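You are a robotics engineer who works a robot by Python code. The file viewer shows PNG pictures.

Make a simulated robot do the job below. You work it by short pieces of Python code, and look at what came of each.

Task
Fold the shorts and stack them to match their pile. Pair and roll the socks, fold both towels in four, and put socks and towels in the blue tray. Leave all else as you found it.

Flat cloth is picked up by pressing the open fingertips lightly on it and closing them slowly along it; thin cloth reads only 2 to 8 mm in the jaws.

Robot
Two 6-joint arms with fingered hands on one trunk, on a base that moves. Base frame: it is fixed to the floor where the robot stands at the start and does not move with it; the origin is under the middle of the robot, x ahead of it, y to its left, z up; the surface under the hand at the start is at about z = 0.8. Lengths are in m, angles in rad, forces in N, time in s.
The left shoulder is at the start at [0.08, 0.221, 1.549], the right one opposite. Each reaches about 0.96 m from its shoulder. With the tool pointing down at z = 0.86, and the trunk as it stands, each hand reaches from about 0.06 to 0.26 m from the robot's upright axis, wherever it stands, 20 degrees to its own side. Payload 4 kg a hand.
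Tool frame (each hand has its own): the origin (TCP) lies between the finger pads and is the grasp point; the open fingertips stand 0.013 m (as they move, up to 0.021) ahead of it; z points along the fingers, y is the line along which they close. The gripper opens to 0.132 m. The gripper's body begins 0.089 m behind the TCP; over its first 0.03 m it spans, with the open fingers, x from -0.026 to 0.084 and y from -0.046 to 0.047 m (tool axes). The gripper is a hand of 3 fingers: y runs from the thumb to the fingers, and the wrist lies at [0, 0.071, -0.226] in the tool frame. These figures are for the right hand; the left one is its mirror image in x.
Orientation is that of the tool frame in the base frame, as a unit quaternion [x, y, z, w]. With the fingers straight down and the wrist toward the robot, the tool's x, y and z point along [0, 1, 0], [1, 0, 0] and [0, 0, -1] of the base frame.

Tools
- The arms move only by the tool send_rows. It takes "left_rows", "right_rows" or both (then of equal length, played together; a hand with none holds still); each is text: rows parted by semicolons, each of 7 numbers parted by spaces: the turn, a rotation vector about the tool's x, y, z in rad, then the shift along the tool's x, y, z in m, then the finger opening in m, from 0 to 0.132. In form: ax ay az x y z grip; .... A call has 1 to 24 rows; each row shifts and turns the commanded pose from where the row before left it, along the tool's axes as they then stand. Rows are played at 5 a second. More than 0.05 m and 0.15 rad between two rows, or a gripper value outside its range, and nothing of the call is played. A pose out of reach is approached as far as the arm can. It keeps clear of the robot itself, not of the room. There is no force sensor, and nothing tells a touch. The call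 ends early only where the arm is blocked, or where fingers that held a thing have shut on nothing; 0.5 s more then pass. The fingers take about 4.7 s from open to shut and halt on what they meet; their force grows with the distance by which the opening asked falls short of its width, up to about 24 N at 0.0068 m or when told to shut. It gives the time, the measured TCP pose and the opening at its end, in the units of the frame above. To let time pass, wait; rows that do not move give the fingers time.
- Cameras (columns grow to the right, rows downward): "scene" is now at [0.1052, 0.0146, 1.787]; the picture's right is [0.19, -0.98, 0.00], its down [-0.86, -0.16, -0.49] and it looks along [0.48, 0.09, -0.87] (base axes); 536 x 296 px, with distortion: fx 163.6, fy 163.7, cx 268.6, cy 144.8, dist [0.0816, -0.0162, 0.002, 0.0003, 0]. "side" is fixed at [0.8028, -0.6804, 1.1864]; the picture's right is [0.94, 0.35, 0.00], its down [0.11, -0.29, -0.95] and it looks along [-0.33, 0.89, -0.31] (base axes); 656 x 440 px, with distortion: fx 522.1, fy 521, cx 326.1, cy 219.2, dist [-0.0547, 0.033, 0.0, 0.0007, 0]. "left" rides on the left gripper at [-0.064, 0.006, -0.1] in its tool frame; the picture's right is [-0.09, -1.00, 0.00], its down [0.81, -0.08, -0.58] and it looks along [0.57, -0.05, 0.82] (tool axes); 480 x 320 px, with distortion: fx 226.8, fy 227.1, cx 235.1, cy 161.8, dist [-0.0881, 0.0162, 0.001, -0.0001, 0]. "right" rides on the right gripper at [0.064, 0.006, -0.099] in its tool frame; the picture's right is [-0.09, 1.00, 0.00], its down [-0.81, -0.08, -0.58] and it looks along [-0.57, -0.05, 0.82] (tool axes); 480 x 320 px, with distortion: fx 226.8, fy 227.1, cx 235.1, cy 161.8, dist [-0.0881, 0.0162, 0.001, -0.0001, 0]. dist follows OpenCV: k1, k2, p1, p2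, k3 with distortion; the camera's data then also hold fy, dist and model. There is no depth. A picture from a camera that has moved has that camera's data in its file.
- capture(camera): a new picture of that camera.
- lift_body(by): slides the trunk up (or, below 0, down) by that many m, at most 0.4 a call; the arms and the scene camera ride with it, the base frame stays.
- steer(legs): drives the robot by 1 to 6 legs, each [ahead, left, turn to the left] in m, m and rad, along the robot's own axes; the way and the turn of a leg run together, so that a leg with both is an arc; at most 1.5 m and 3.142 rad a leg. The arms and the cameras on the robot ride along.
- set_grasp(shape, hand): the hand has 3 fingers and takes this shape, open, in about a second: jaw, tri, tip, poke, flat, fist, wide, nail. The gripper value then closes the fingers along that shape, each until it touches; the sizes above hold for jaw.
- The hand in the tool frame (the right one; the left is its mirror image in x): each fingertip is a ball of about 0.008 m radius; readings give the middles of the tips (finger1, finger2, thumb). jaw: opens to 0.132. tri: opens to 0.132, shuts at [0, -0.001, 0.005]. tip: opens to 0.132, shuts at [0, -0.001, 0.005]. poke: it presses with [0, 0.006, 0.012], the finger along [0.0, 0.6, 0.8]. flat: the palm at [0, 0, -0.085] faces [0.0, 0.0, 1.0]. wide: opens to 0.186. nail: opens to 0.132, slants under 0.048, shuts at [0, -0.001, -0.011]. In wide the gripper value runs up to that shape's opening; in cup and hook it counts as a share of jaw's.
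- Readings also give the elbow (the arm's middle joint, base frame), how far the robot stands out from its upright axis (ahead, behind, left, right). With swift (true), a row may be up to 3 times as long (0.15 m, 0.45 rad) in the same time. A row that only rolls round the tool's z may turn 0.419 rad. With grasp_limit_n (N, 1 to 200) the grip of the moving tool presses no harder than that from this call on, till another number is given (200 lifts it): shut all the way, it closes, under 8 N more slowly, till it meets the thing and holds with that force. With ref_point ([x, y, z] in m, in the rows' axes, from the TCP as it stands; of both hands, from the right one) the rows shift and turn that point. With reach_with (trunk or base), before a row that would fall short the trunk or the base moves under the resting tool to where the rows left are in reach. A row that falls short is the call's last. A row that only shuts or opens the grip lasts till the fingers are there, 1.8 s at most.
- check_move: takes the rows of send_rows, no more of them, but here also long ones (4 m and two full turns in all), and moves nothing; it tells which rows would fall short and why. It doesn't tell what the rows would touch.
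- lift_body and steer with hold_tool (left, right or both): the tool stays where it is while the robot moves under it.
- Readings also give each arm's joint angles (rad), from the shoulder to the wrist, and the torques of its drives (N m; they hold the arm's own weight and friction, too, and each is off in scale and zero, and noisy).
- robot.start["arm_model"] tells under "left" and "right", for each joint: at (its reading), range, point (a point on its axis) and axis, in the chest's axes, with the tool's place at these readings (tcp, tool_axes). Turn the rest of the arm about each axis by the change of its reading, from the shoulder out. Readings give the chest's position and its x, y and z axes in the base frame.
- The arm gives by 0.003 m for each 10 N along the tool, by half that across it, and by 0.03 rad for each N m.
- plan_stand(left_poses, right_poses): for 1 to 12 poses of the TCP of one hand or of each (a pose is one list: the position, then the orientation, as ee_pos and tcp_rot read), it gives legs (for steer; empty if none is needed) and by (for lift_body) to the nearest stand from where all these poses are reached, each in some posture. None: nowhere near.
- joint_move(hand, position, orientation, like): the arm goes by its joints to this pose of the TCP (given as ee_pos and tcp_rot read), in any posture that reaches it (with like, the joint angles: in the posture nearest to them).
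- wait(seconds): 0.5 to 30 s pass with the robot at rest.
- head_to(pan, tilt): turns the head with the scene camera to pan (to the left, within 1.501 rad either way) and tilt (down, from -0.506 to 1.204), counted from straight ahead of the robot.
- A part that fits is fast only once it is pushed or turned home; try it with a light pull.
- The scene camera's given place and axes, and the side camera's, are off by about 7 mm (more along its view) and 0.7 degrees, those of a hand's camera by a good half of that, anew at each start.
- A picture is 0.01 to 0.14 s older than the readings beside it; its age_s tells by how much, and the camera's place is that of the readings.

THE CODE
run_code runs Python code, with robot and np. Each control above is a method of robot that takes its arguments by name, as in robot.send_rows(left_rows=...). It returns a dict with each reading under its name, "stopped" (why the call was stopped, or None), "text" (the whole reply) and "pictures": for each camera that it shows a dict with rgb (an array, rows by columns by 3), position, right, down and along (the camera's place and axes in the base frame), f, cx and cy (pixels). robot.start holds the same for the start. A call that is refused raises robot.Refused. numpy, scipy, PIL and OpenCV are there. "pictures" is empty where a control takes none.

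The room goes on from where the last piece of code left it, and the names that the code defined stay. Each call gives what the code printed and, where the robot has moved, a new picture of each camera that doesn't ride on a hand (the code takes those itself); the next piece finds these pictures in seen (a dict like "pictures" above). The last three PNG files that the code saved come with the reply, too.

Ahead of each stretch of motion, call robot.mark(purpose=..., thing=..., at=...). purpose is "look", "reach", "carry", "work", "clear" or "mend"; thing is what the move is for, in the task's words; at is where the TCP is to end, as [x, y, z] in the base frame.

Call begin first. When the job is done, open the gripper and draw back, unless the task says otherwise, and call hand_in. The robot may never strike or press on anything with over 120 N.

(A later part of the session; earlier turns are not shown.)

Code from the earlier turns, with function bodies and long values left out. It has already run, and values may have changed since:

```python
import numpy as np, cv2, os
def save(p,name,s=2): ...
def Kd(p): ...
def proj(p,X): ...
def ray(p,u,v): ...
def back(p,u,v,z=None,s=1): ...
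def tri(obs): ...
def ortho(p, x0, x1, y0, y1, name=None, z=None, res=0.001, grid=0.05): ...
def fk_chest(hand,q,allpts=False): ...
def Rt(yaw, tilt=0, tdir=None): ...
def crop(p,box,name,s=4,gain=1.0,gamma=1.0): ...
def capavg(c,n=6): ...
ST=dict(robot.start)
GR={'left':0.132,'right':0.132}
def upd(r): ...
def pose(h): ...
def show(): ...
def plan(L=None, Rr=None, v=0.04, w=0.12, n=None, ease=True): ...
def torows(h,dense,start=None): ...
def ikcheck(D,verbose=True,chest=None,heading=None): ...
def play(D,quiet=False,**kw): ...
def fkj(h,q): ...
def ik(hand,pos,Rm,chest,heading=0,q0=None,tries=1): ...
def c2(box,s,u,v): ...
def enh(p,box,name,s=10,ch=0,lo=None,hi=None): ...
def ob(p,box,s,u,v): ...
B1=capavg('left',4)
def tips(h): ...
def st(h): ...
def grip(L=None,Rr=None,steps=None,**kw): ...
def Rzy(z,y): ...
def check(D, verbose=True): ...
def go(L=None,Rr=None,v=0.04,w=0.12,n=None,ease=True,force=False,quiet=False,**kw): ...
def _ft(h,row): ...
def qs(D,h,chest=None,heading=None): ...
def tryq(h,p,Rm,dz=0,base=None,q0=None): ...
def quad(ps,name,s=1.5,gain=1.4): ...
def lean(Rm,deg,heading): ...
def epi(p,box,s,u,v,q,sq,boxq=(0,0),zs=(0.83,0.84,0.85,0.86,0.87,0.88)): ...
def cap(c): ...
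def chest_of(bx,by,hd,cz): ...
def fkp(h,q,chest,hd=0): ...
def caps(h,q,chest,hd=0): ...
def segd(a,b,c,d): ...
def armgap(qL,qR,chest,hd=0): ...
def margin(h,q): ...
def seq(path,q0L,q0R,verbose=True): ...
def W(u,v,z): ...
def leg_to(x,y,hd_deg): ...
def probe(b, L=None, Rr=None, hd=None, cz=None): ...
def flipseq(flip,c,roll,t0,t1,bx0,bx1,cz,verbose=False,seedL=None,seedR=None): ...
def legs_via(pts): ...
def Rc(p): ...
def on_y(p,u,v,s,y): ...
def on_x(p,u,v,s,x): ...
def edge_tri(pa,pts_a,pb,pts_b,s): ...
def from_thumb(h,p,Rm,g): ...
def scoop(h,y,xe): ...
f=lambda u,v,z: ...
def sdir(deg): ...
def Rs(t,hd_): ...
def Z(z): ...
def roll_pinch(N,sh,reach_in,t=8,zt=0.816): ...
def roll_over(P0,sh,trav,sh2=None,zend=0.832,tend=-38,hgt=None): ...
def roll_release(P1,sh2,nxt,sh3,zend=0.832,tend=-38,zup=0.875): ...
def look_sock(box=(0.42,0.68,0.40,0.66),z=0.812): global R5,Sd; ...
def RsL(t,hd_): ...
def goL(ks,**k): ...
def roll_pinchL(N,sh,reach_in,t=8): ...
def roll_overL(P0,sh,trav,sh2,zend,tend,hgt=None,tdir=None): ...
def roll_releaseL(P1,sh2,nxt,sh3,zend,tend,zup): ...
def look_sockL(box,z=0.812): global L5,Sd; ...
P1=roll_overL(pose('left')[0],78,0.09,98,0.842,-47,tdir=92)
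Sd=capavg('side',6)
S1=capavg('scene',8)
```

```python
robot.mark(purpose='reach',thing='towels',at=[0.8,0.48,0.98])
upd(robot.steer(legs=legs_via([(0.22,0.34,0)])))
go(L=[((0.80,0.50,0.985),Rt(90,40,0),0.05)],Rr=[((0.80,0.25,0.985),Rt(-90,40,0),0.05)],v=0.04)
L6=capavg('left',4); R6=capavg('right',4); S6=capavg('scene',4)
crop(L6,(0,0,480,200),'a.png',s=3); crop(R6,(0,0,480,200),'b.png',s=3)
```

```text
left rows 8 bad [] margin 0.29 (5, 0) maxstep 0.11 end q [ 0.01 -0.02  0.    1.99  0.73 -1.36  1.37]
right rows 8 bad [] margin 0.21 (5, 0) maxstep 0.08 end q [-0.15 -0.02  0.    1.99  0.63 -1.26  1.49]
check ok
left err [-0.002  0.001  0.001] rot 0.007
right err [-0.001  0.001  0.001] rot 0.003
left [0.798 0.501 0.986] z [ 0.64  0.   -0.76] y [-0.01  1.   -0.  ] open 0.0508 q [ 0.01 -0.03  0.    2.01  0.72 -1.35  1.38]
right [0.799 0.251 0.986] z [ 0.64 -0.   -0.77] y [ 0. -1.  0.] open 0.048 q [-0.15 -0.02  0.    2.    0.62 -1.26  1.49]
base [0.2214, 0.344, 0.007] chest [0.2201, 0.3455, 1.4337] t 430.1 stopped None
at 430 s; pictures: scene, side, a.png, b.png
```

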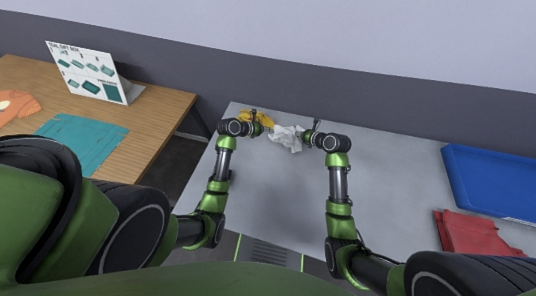

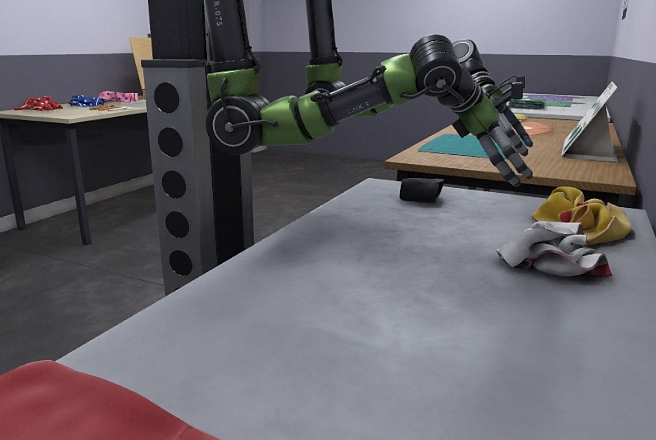

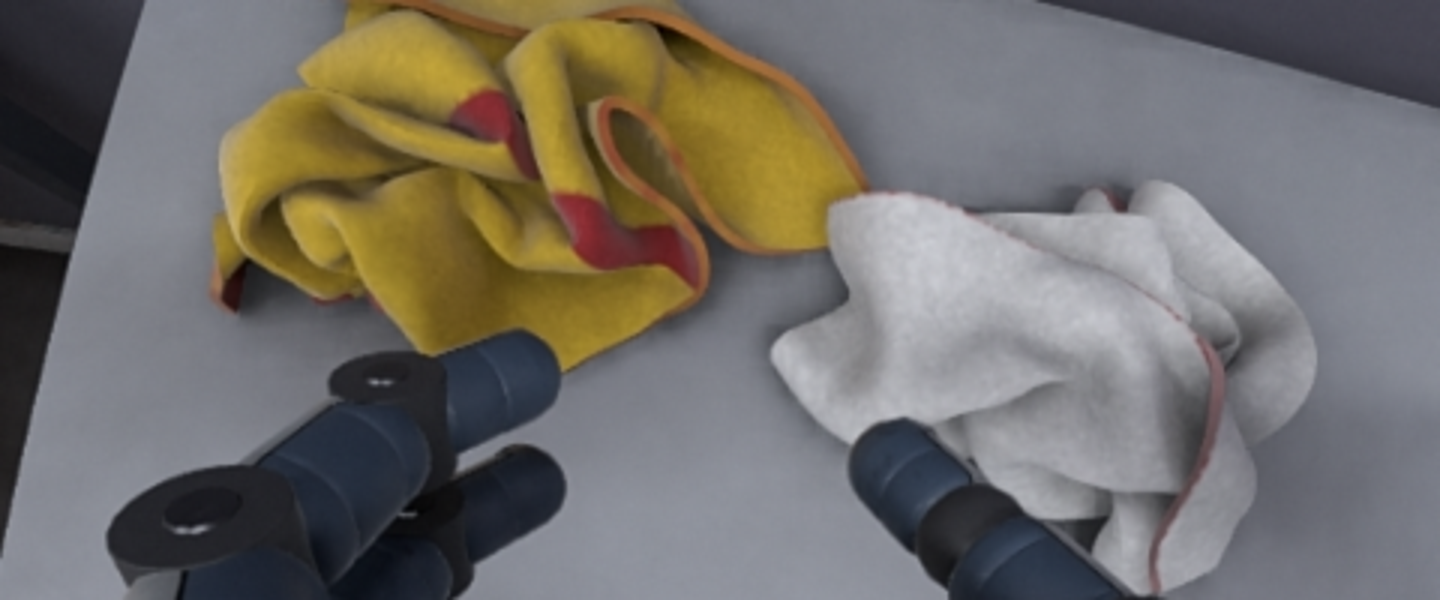

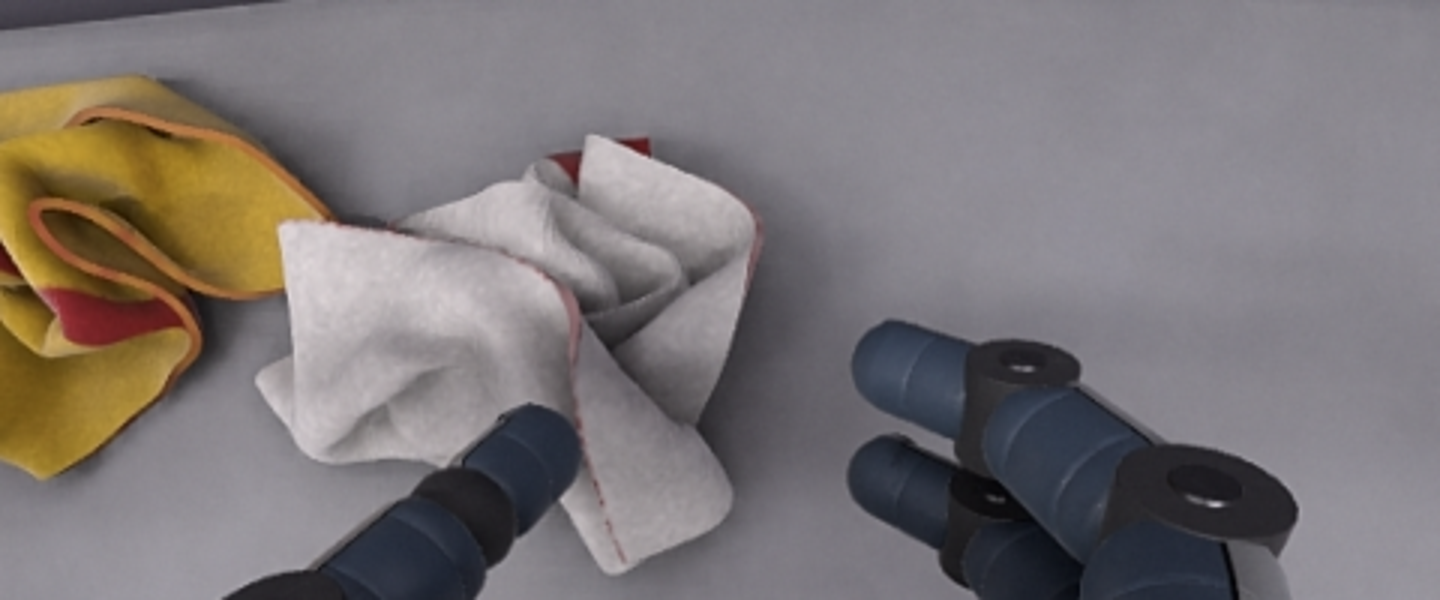

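```python
sd=lambda u,v:(Sd,485*8+u,175*8+v,8)
print('ridge',tri([(R6,575,310,3),(L6,1215,365,3)]))
print('arch far',tri([(R6,590,135,3),(L6,1160,182,3),sd(945,632)]))
print('red corner',tri([(R6,650,140,3),sd(1012,800)]))
print('white far-left',tri([(R6,280,224,3),(L6,835,205,3),sd(768,378)]))
print('near tip',tri([(R6,622,565,3),(L6,1158,592,3)]))
print('yellow corner',tri([(R6,45,478,3),sd(375,322)]),back(R6,45,478,0.805,3))
crop(R6,(130,30,270,200),'a.png',s=6,gain=1.2)
```

```text
ridge (array([0.868, 0.3  , 0.87 ]), [0.0013, 0.0013])
arch far (array([0.959, 0.297, 0.835]), [0.0019, 0.0037, 0.005])
red corner (array([0.974, 0.276, 0.803]), [0.0023, 0.0023])
white far-left (array([0.931, 0.444, 0.839]), [0.0068, 0.0042, 0.0043])
near tip (array([0.777, 0.296, 0.833]), [0.0001, 0.0001])
yellow corner (array([0.837, 0.604, 0.798]), [0.003, 0.003]) [0.839 0.596 0.805]
at 430 s; pictures: a.png
```

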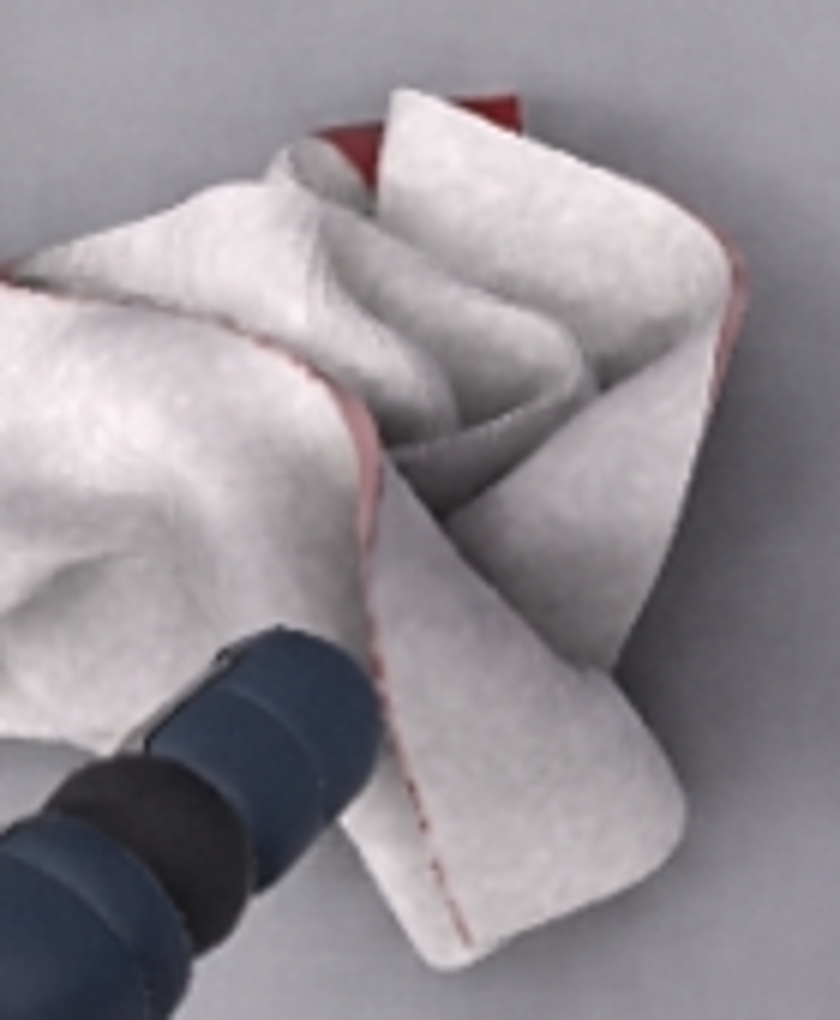

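```python
robot.mark(purpose='reach',thing='towels',at=[0.862,0.315,0.85])
go(L=[((0.74,0.55,1.0),Rt(90,42,0),0.05),((0.68,0.56,1.02),Rt(90,45,-10),0.055)],Rr=[((0.848,0.305,0.905),Rt(-88,24,5),0.05),((0.862,0.315,0.848),Rt(-88,18,5),0.05)],v=0.03,quiet=True)
Ra=cap('right')
grip(Rr=[0.025,0]); show()
quad([Ra,cap('right')],'c.png')
```

```text
check ok
left [0.681 0.56  1.02 ] z [ 0.69 -0.12 -0.71] y [ 0.05  0.99 -0.12] open 0.0544 q [ 0.37 -0.32  0.    2.31  1.04 -1.58  1.14]
right [0.862 0.315 0.848] z [ 0.31  0.03 -0.95] y [ 0.04 -1.   -0.01] open 0.014 q [-0.22  0.35  0.    1.24  0.69 -1.22  1.52]
base [0.2214, 0.344, 0.007] chest [0.2202, 0.3459, 1.4337] t 433.6 stopped None
at 434 s; pictures: scene, side, c.png
```

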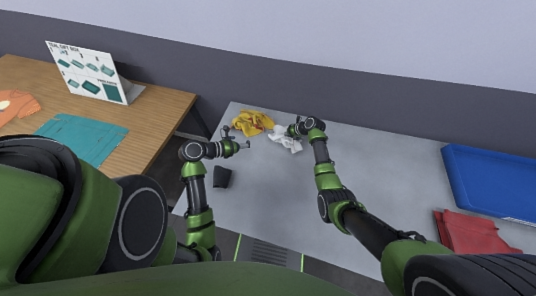

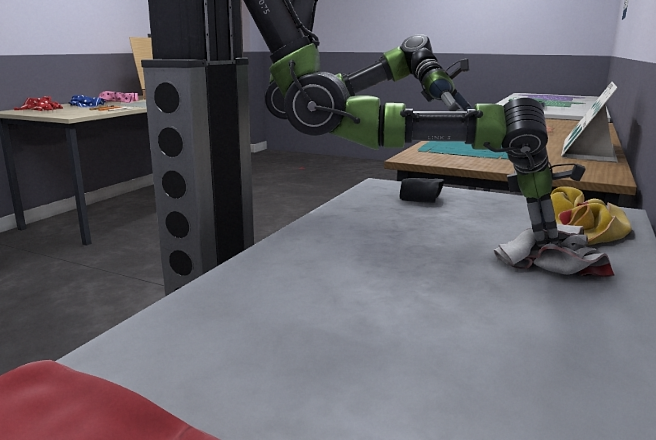

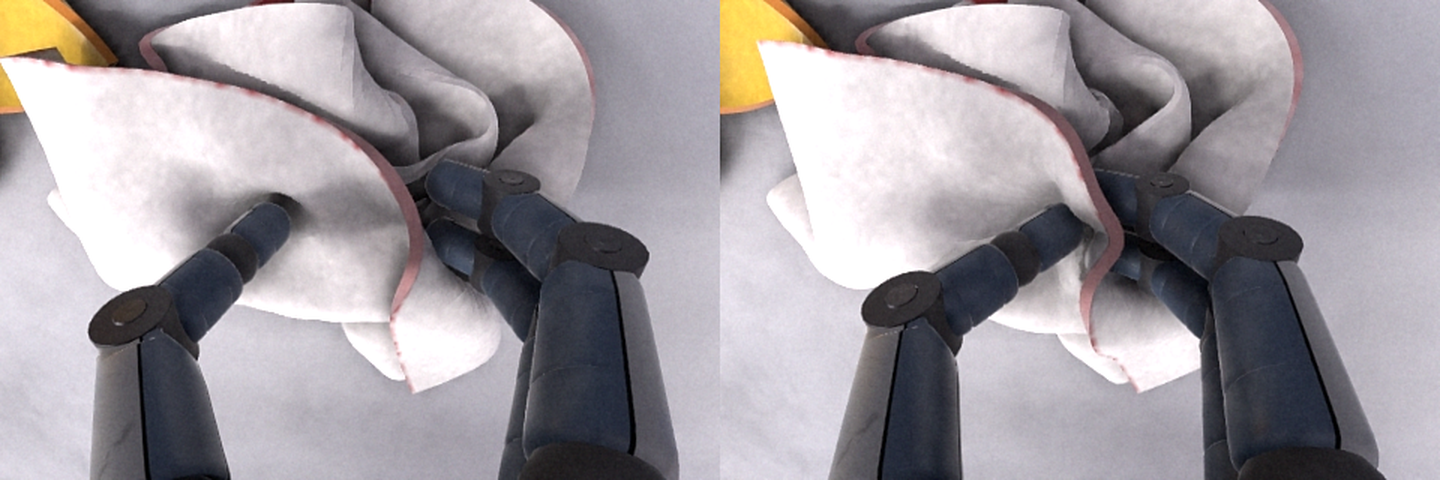

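```python
robot.mark(purpose='carry',thing='towels',at=[0.66,0.05,1.33])
go(Rr=[((0.855,0.305,1.0),Rt(-88,32,5),0),((0.83,0.29,1.2),Rt(-88,55,8),0)],v=0.04,quiet=True)
upd(robot.lift_body(by=0.13))
upd(robot.steer(legs=legs_via([(0.04,0.10,0)]))); show()
Sd=capavg('side',2); crop(Sd,(250,0,560,400),'b.png',s=3,gain=1.2); L7=cap('left'); R7=cap('right'); quad([L7,R7],'c.png'); S7=capavg('scene',3); crop(S7,(215,50,345,180),'a.png',s=7)
```

```text
check ok
left [0.501 0.313 1.15 ] z [ 0.69 -0.13 -0.71] y [ 0.06  0.99 -0.12] open 0.0544 q [ 0.37 -0.31  0.    2.31  1.05 -1.59  1.14]
right [0.647 0.04  1.329] z [ 0.81  0.1  -0.57] y [ 0.07 -0.99 -0.08] open 0.012 q [-0.19  0.22  0.    2.26  0.65 -1.44  1.65]
base [0.031, 0.1026, -0.006] chest [0.0377, 0.1032, 1.5635] t 441.5 stopped None
at 443 s; pictures: scene, side, b.png, c.png, a.png
```

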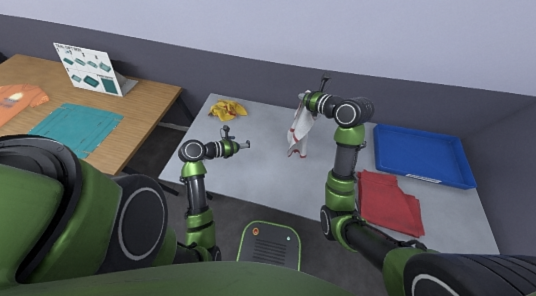

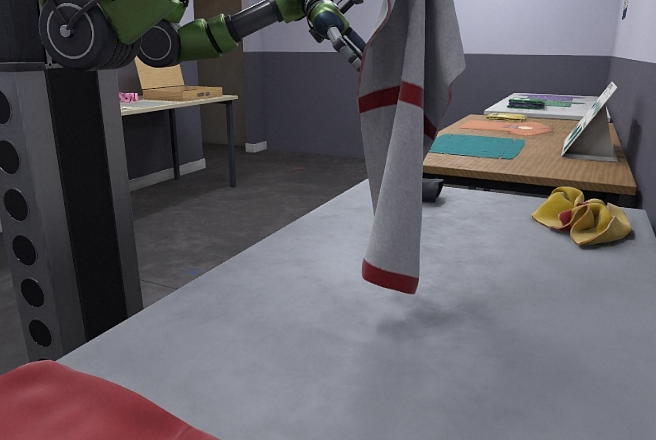

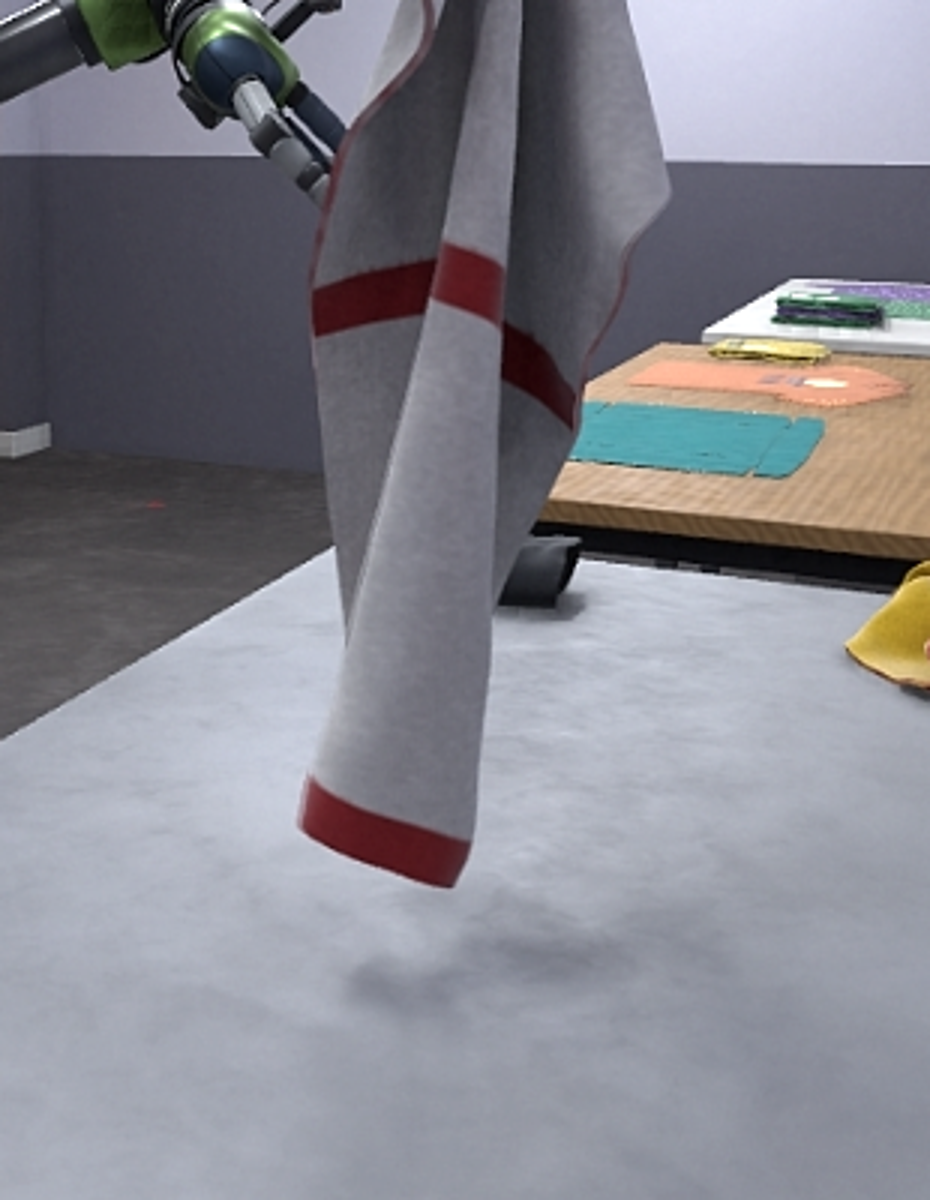

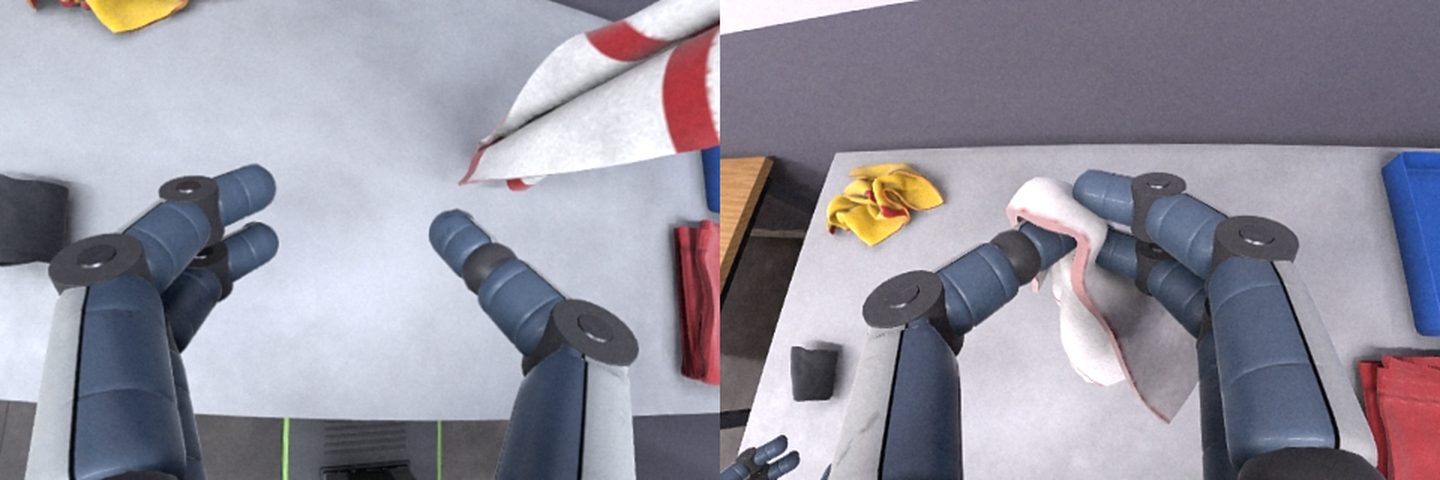

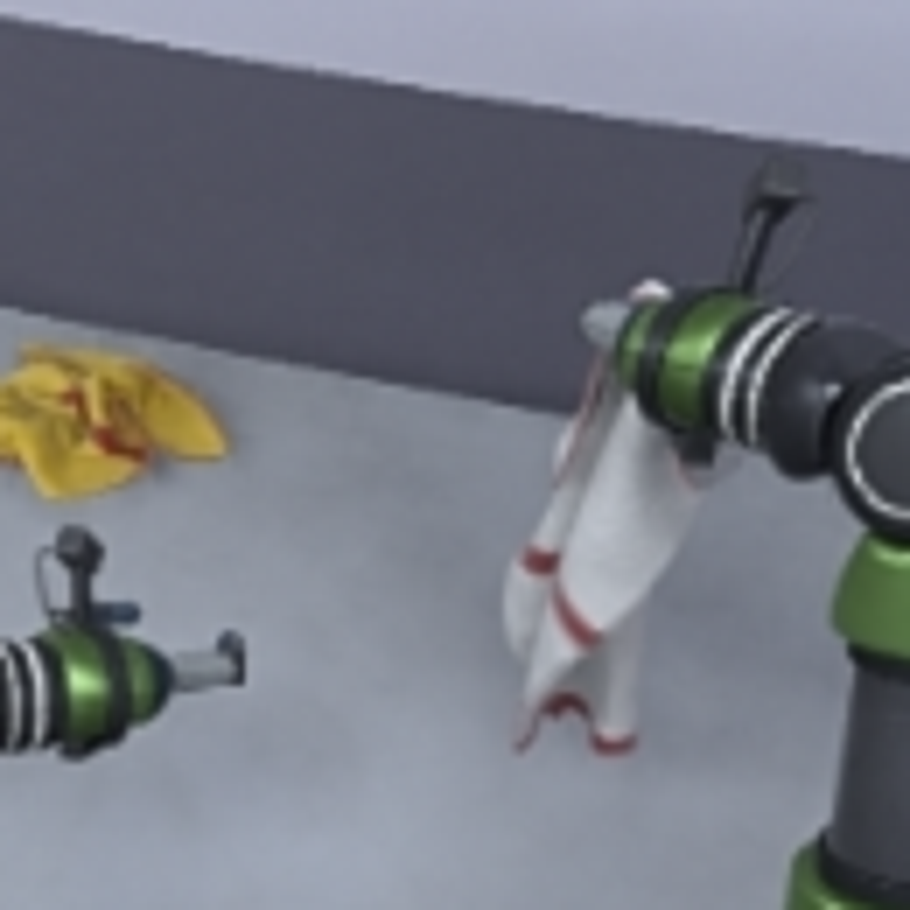

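```python
Sd=capavg('side',4); L7=capavg('left',4); S7=capavg('scene',6); R7=capavg('right',2)
crop(Sd,(320,0,500,320),'b.png',s=3,gain=1.4); crop(L7,(270,0,480,160),'c.png',s=6); crop(S7,(275,90,325,170),'a.png',s=12)
```

```text
at 446 s; pictures: b.png, c.png, a.png
```

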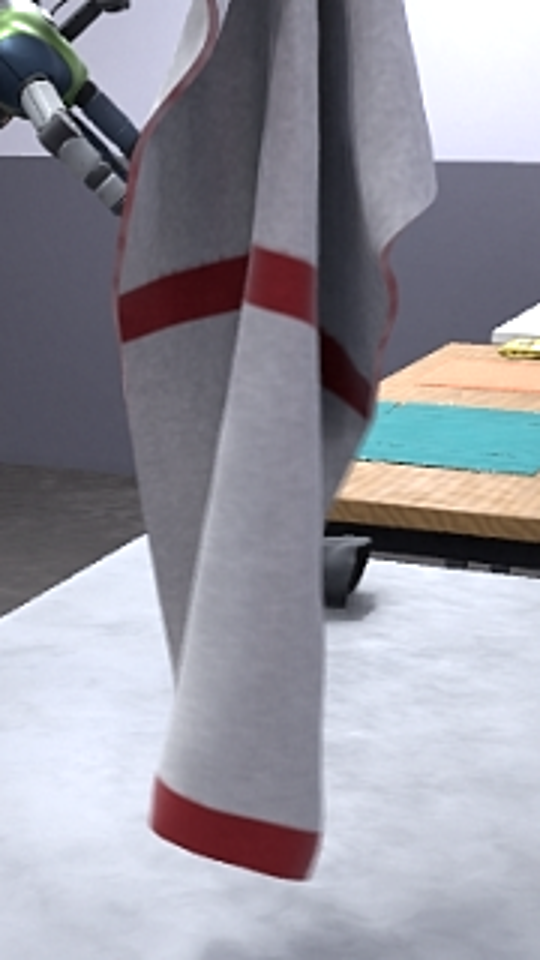

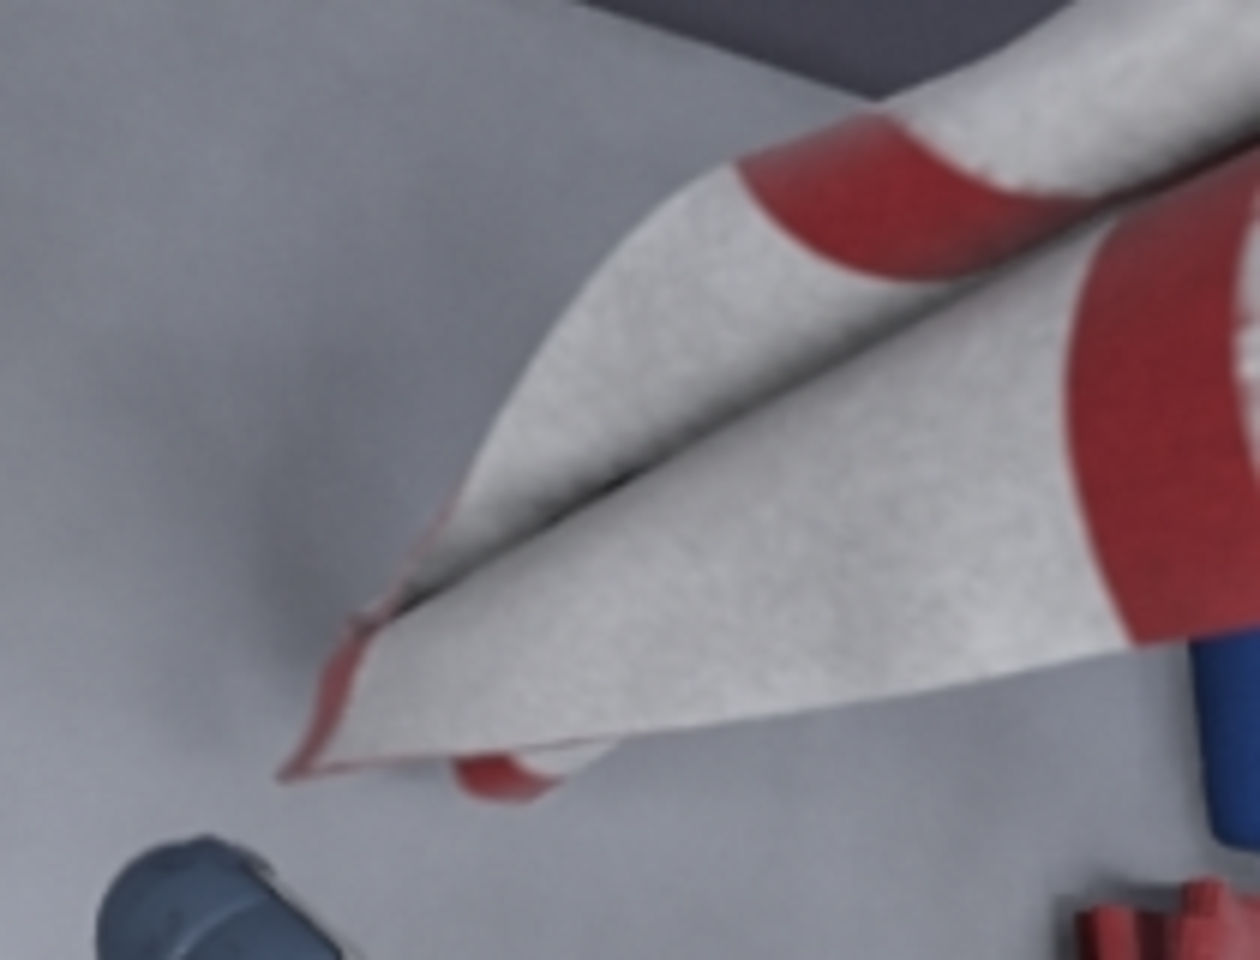

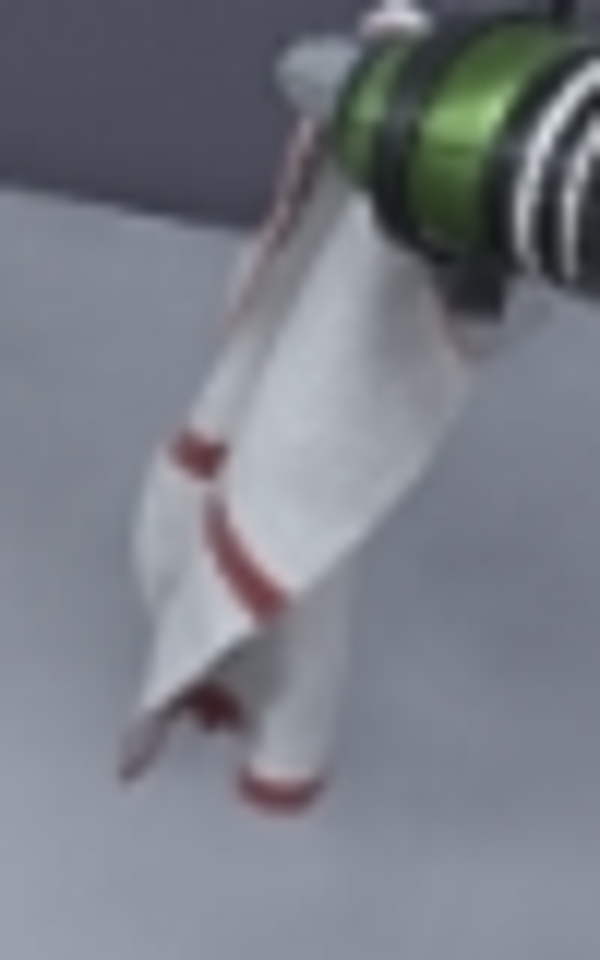

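```python
sc=lambda u,v:(S7,275*12+u,90*12+v,12); lc=lambda u,v:(L7,270*6+u,v,6)
print('C3',tri([sc(124,782),lc(280,778)]))
print('hem next',tri([sc(178,705),lc(362,625)]))
print('stripe low edge',tri([sc(270,622),lc(1135,645)]), tri([sc(270,622),lc(1135,645),(Sd,320*3+122,342,3)]))
print('cone bottom',tri([sc(275,812),lc(500,800)]))
print(proj(Sd,tri([sc(124,782),lc(280,778)])[0]))
```

```text
C3 (array([0.605, 0.096, 0.87 ]), [0.0052, 0.0052])
hem next (array([0.649, 0.075, 0.89 ]), [0.0086, 0.0086])
stripe low edge (array([0.571, 0.052, 1.098]), [0.0009, 0.0009]) (array([0.573, 0.05 , 1.094]), [0.0019, 0.0029, 0.0027])
cone bottom (array([0.599, 0.017, 0.878]), [0.0061, 0.0061])
[[385.933 247.125]]
at 446 s; pictures: none, as the robot has not moved
```

```python
robot.mark(purpose='reach',thing='towels',at=[0.625,0.083,0.897])
RLc=Rt(65,70,-25)
go(L=[((0.50,0.2,1.0),Rt(75,60,-20),0.055),((0.553,0.118,0.922),RLc,0.05)],v=0.04,quiet=True)
L8=capavg('left',3); S8=capavg('scene',4); Sd=capavg('side',2); save(L8,'a.png',2); crop(Sd,(280,120,480,330),'b.png',s=4,gain=1.4)
print(L8['position'])
```

```text
check ok
[0.489 0.153 1.018]
at 449 s; pictures: scene, side, a.png, b.png
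```

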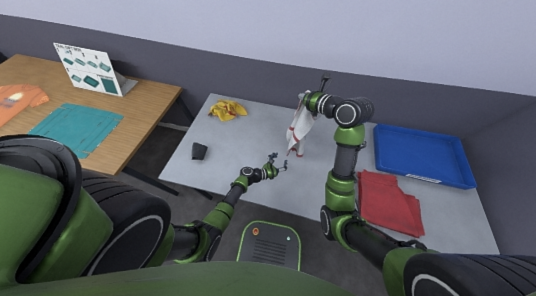

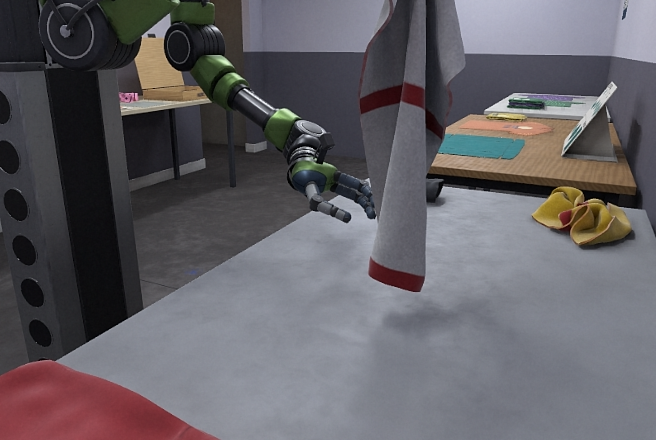

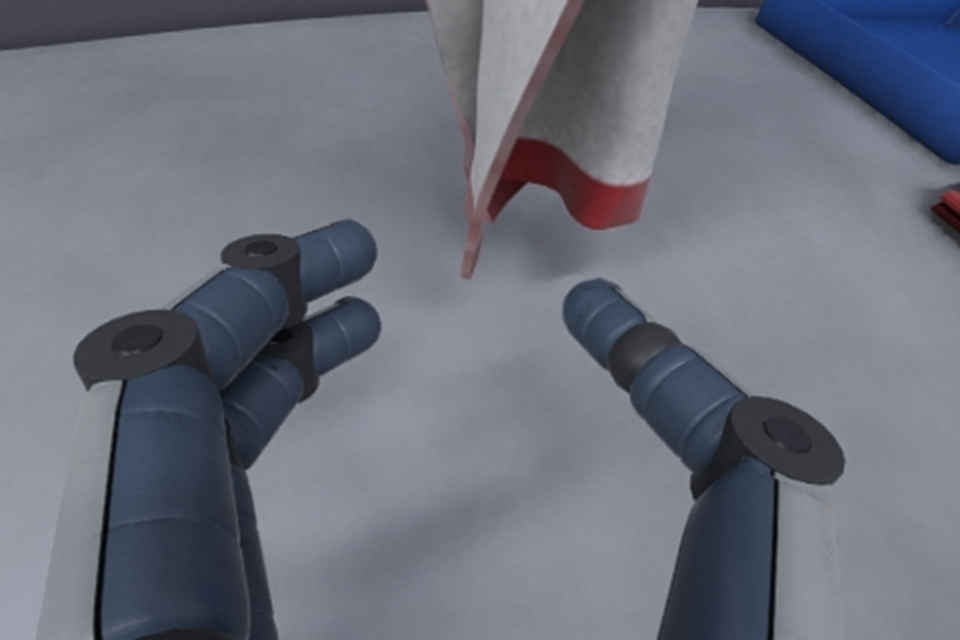

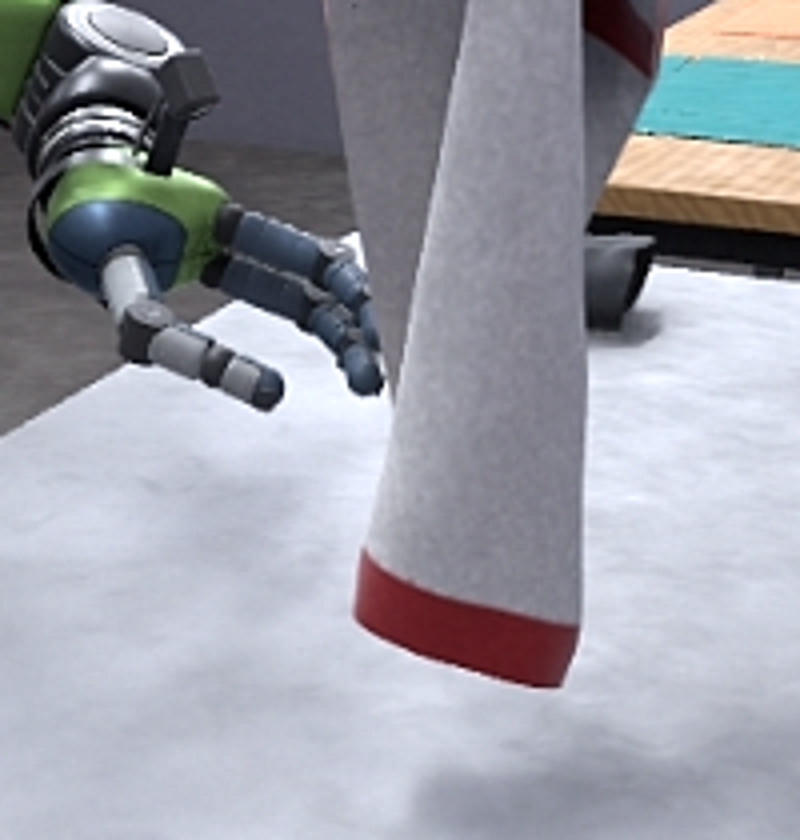

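```python
L9=cap('left')
print(tri([(L8,467,277,2),lc(280,778)]), tri([(L8,467,277,2),sc(124,782)]))
C3=tri([(L8,467,277,2),lc(280,778),sc(124,782)])[0]; print(C3)
tg=C3+sdir(-25)*0.024+np.array([-0.001,-0.003,0.024])
go(L=[(tg,RLc,0.045)],v=0.02,quiet=True); show()
La=cap('left'); quad([L9,La],'c.png'); Sd=cap('side'); crop(Sd,(280,120,480,330),'b.png',s=4,gain=1.4)
```

```text
(array([0.615, 0.085, 0.854]), [0.0011, 0.0011]) (array([0.593, 0.097, 0.882]), [0.0003, 0.0003])
[0.605 0.094 0.869]
check ok
left [0.625 0.081 0.892] z [ 0.85 -0.4  -0.34] y [0.42 0.91 0.  ] open 0.0464 q [-0.25  0.17  0.    0.78  1.74 -0.88 -0.36]
right [0.646 0.039 1.33 ] z [ 0.81  0.1  -0.57] y [ 0.07 -0.99 -0.08] open 0.012 q [-0.19  0.22  0.    2.27  0.65 -1.45  1.65]
base [0.031, 0.1026, -0.006] chest [0.0378, 0.1019, 1.5635] t 452.0 stopped None
at 452 s; pictures: scene, side, c.png, b.png
```

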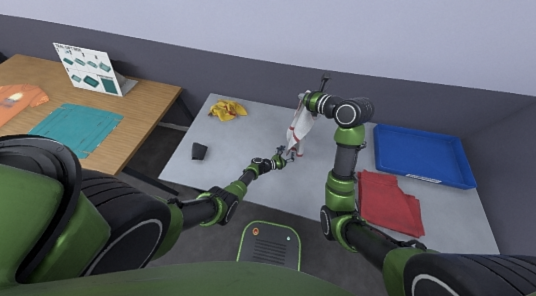

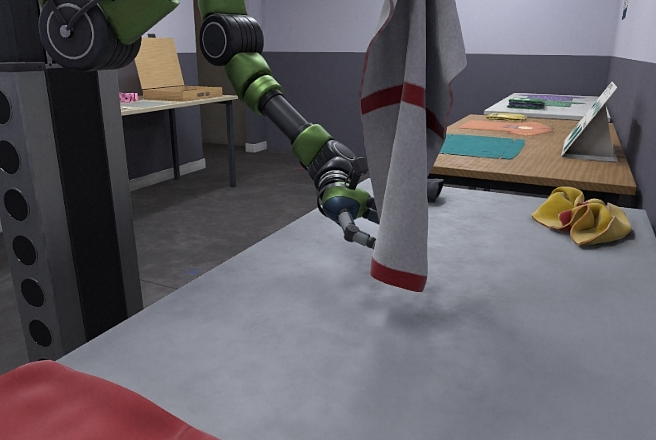

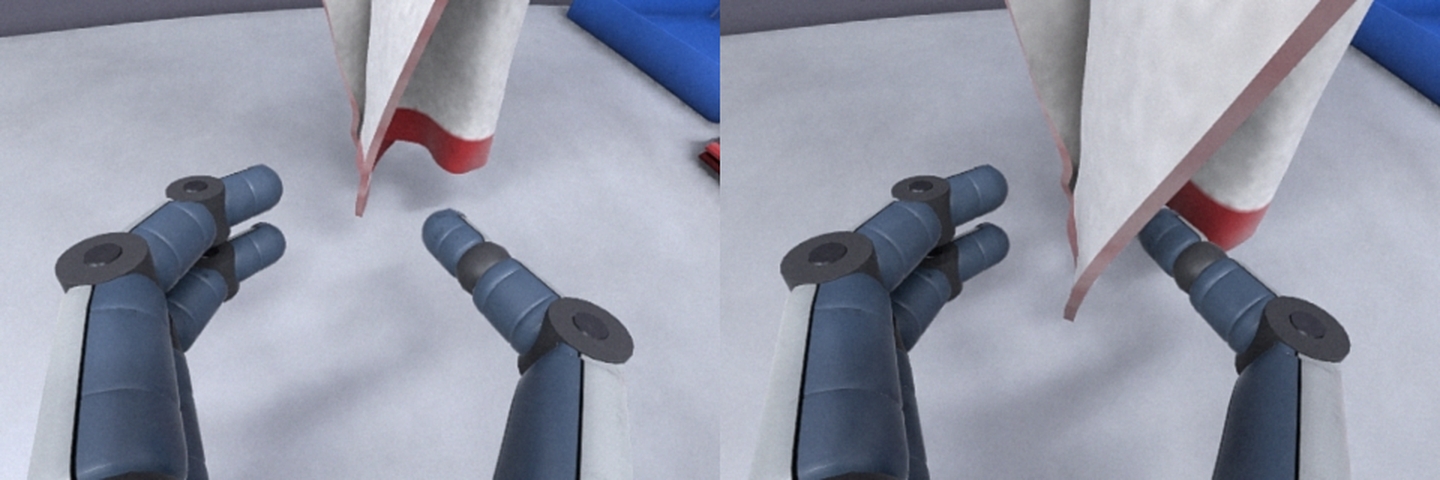

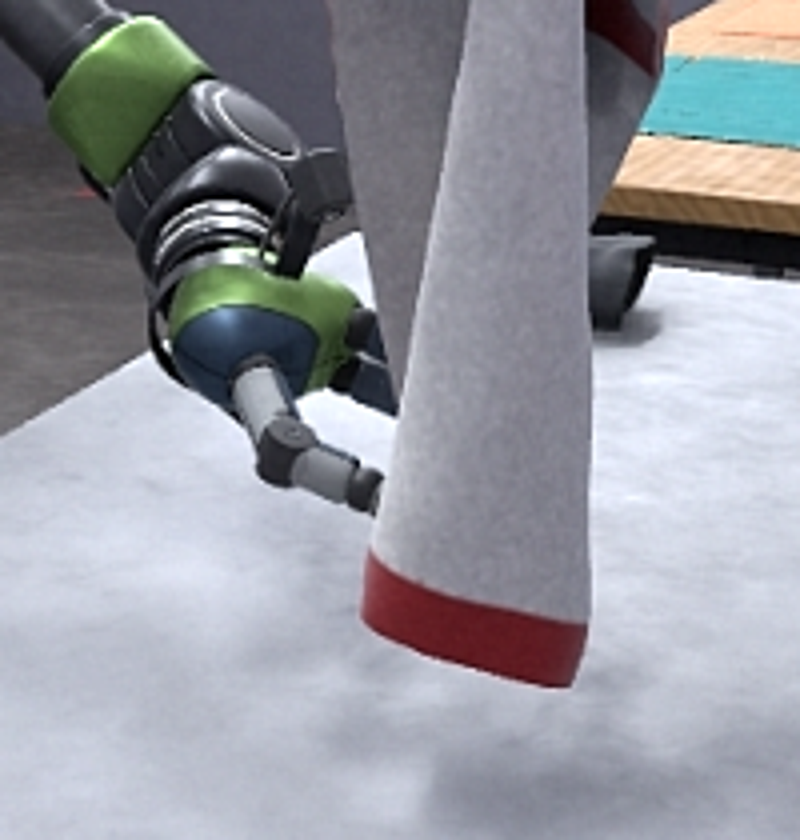

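```python
C=tri([(L9,359,215,1.5),(La,350,320,1.5)]); p,Rm=pose('left'); ct=Rm.T@(C[0]-p); print(C,ct)
if ct[2]>-0.018:
    go(L=[(p+Rm[:,2]*(ct[2]+0.024),Rm,0.04)],v=0.015,quiet=True)
grip(L=[0.02,0]); show()
La=cap('left'); save(La,'c.png',2)
```

```text
(array([0.608, 0.084, 0.854]), [0.0013, 0.0013]) [ 0.042 -0.004 -0.004]
check ok
left [0.643 0.073 0.885] z [ 0.85 -0.4  -0.34] y [0.42 0.91 0.  ] open 0.0 q [-0.26  0.28  0.    0.6   1.81 -0.89 -0.46]
right [0.646 0.039 1.33 ] z [ 0.81  0.1  -0.57] y [ 0.07 -0.99 -0.08] open 0.012 q [-0.19  0.22  0.    2.27  0.65 -1.45  1.65]
base [0.031, 0.1026, -0.006] chest [0.038, 0.1019, 1.5635] t 456.1 stopped None
at 456 s; pictures: scene, side, c.png
```

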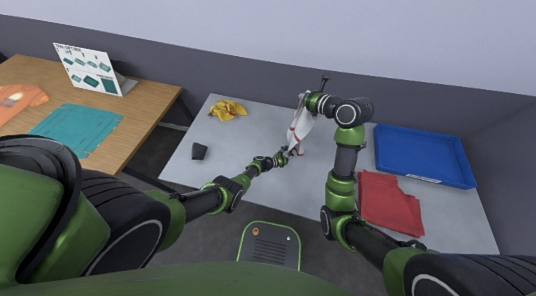

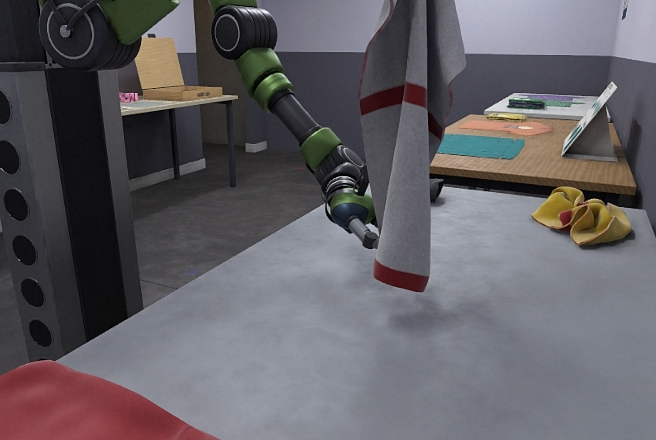

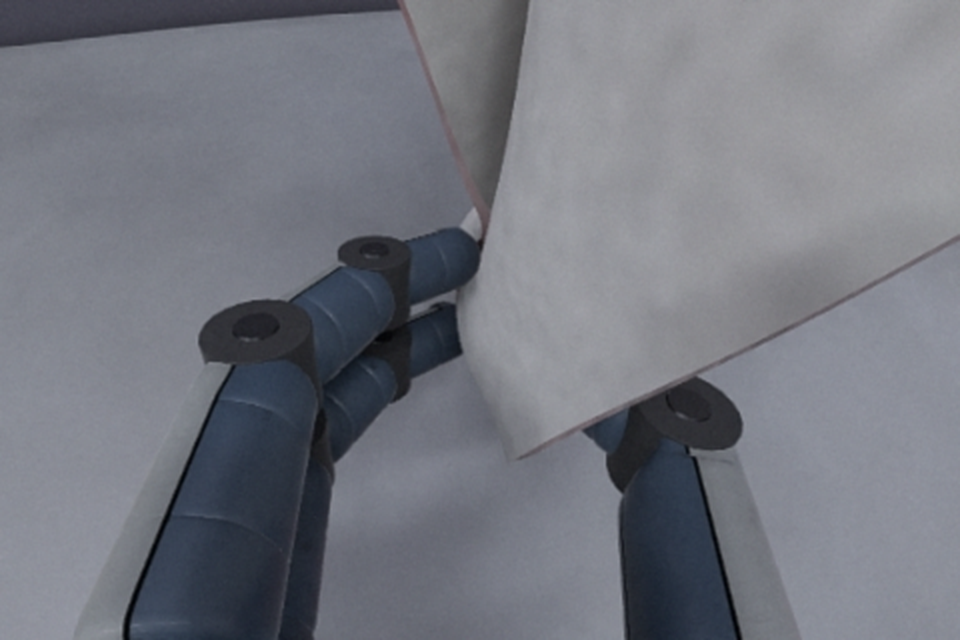

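```python
print(ST['left_fingertips'],ST['left_opening'],ST['right_fingertips'])
print(ST.get('text','')[:1500])
```

```text
[[-0.0124, 0.0069, 0.0067], [0.0121, 0.0056, 0.0058], [-0.0001, -0.0082, 0.0052]] 0.0 [[0.0116, 0.0071, 0.0019], [-0.0119, 0.0087, 0.0029], [-0.0005, -0.0066, -0.0003]]
time_s: 456.1
left_ee_pos: [0.6433, 0.0726, 0.8851]
left_tcp_rot: [0.177, 0.8, -0.123, 0.56]
left_opening: 0.0
left_shape: jaw
left_fingertips: [[-0.0124, 0.0069, 0.0067], [0.0121, 0.0056, 0.0058], [-0.0001, -0.0082, 0.0052]]
left_joint angles: [-0.255, 0.276, 0.0, 0.595, 1.81, -0.894, -0.464]
left_joint torques: [-1.62, 10.65, 1.25, 7.51, 0.31, -0.61, -0.31]
left_elbow: [0.249, 0.287, 1.213]
right_ee_pos: [0.6465, 0.0389, 1.3296]
right_tcp_rot: [0.887, 0.01, 0.459, -0.053]
right_opening: 0.012
right_shape: jaw
right_fingertips: [[0.0116, 0.0071, 0.0019], [-0.0119, 0.0087, 0.0029], [-0.0005, -0.0066, -0.0003]]
right_joint angles: [-0.187, 0.218, 0.0, 2.267, 0.651, -1.447, 1.646]
right_joint torques: [0.2, 9.81, -0.32, 8.59, 0.67, 1.17, 0.02]
right_elbow: [0.23, -0.098, 1.206]
left joints allow a turn about the tool's z of: [3.316, -0.175]
trunk travel left (down, up): [-0.816, 0.024]
robot x, y, heading: [0.031, 0.1026, -0.006]
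stands out: [0.64, 0.29, 0.31, 0.3]
chest position: [0.038, 0.1019, 1.5635]
chest axes: [[1.0, -0.005, -0.0024], [0.005, 1.0, 0.0001], [0.0024, -0.0001, 1.0]]
head pan, tilt: [0.19, 1.058]
at 456 s; pictures: none, as the robot has not moved
```

```python
upd(robot.send_rows(left_rows="0 0 0 0 0 0 0.013")); print(ST['left_opening'],ST['left_fingertips'])
upd(robot.send_rows(left_rows="0 0 0 0 0 0 0",grasp_limit_n=7)); print(ST['left_opening'],ST['left_fingertips']); GR['left']=0.0
La=cap('left'); save(La,'c.png',2)
```

```text
0.0144 [[-0.0121, 0.015, 0.0051], [0.0123, 0.0152, 0.0046], [0.0002, -0.0164, 0.0037]]
0.0 [[-0.0121, 0.0077, 0.0062], [0.0112, 0.0061, 0.0069], [0.0003, -0.0076, 0.0052]]
at 460 s; pictures: scene, side, c.png
```

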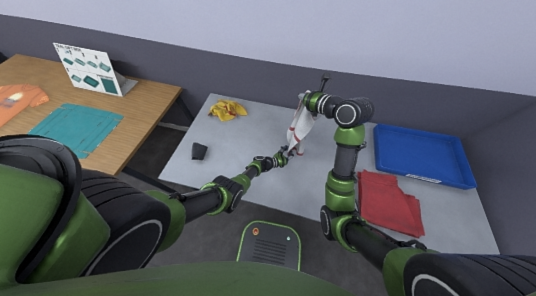

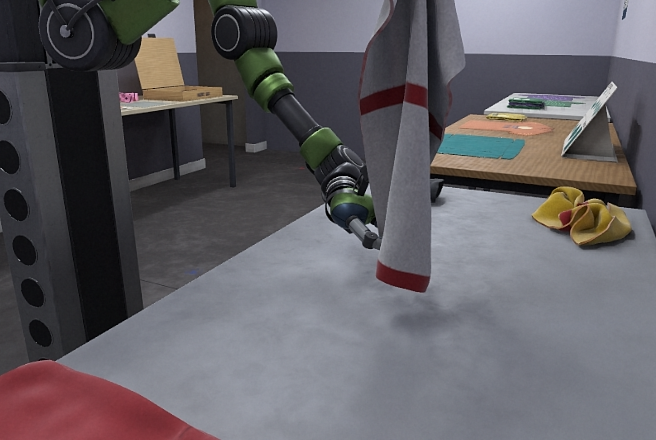

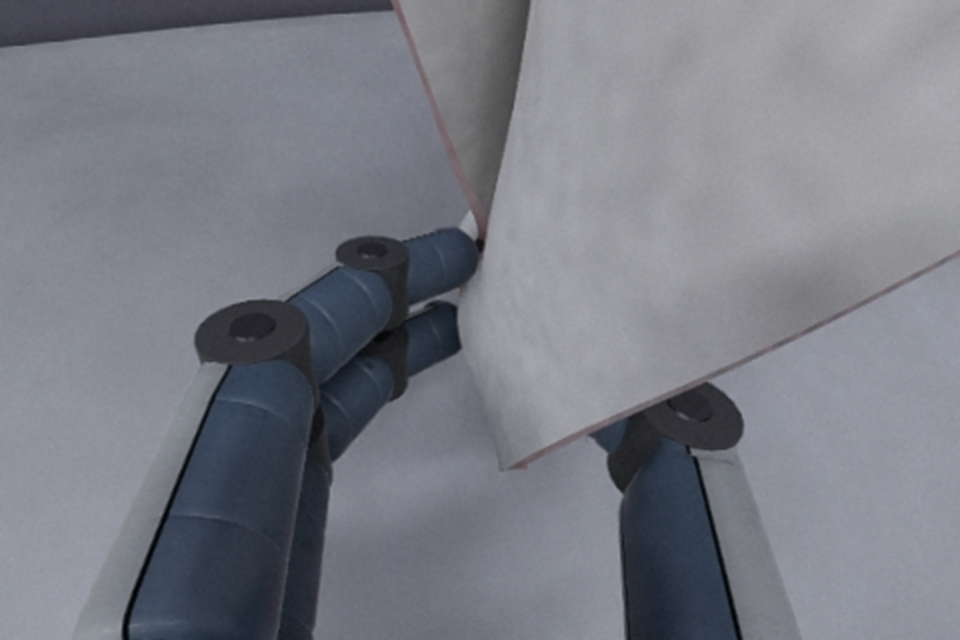

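```python
robot.mark(purpose='work',thing='towels',at=[0.62,0.30,1.2])
D=plan(L=[((0.62,0.16,0.96),Rt(62,66,-25),0),((0.62,0.28,1.14),Rt(50,60,-25),0)],v=0.035)
if check(D): play(D,grasp_limit_n=200)
print(ST['left_fingertips'])
La=cap('left'); save(La,'c.png',2)
```

```text
check ok
left err [ 0.     0.001 -0.   ] rot 0.009
left [0.62  0.281 1.14 ] z [ 0.78 -0.37 -0.5 ] y [0.53 0.82 0.22] open 0.0 q [ 0.27  0.01  0.    1.9   1.04 -1.72  0.49]
right [0.646 0.04  1.33 ] z [ 0.81  0.1  -0.57] y [ 0.07 -0.99 -0.08] open 0.012 q [-0.19  0.22  0.    2.27  0.65 -1.44  1.65]
base [0.031, 0.1026, -0.006] chest [0.0378, 0.1026, 1.5635] t 463.3 stopped None
[[-0.012, 0.0053, 0.0058], [0.0118, 0.0064, 0.0052], [0.0004, -0.0068, 0.0041]]
at 463 s; pictures: scene, side, c.png
```

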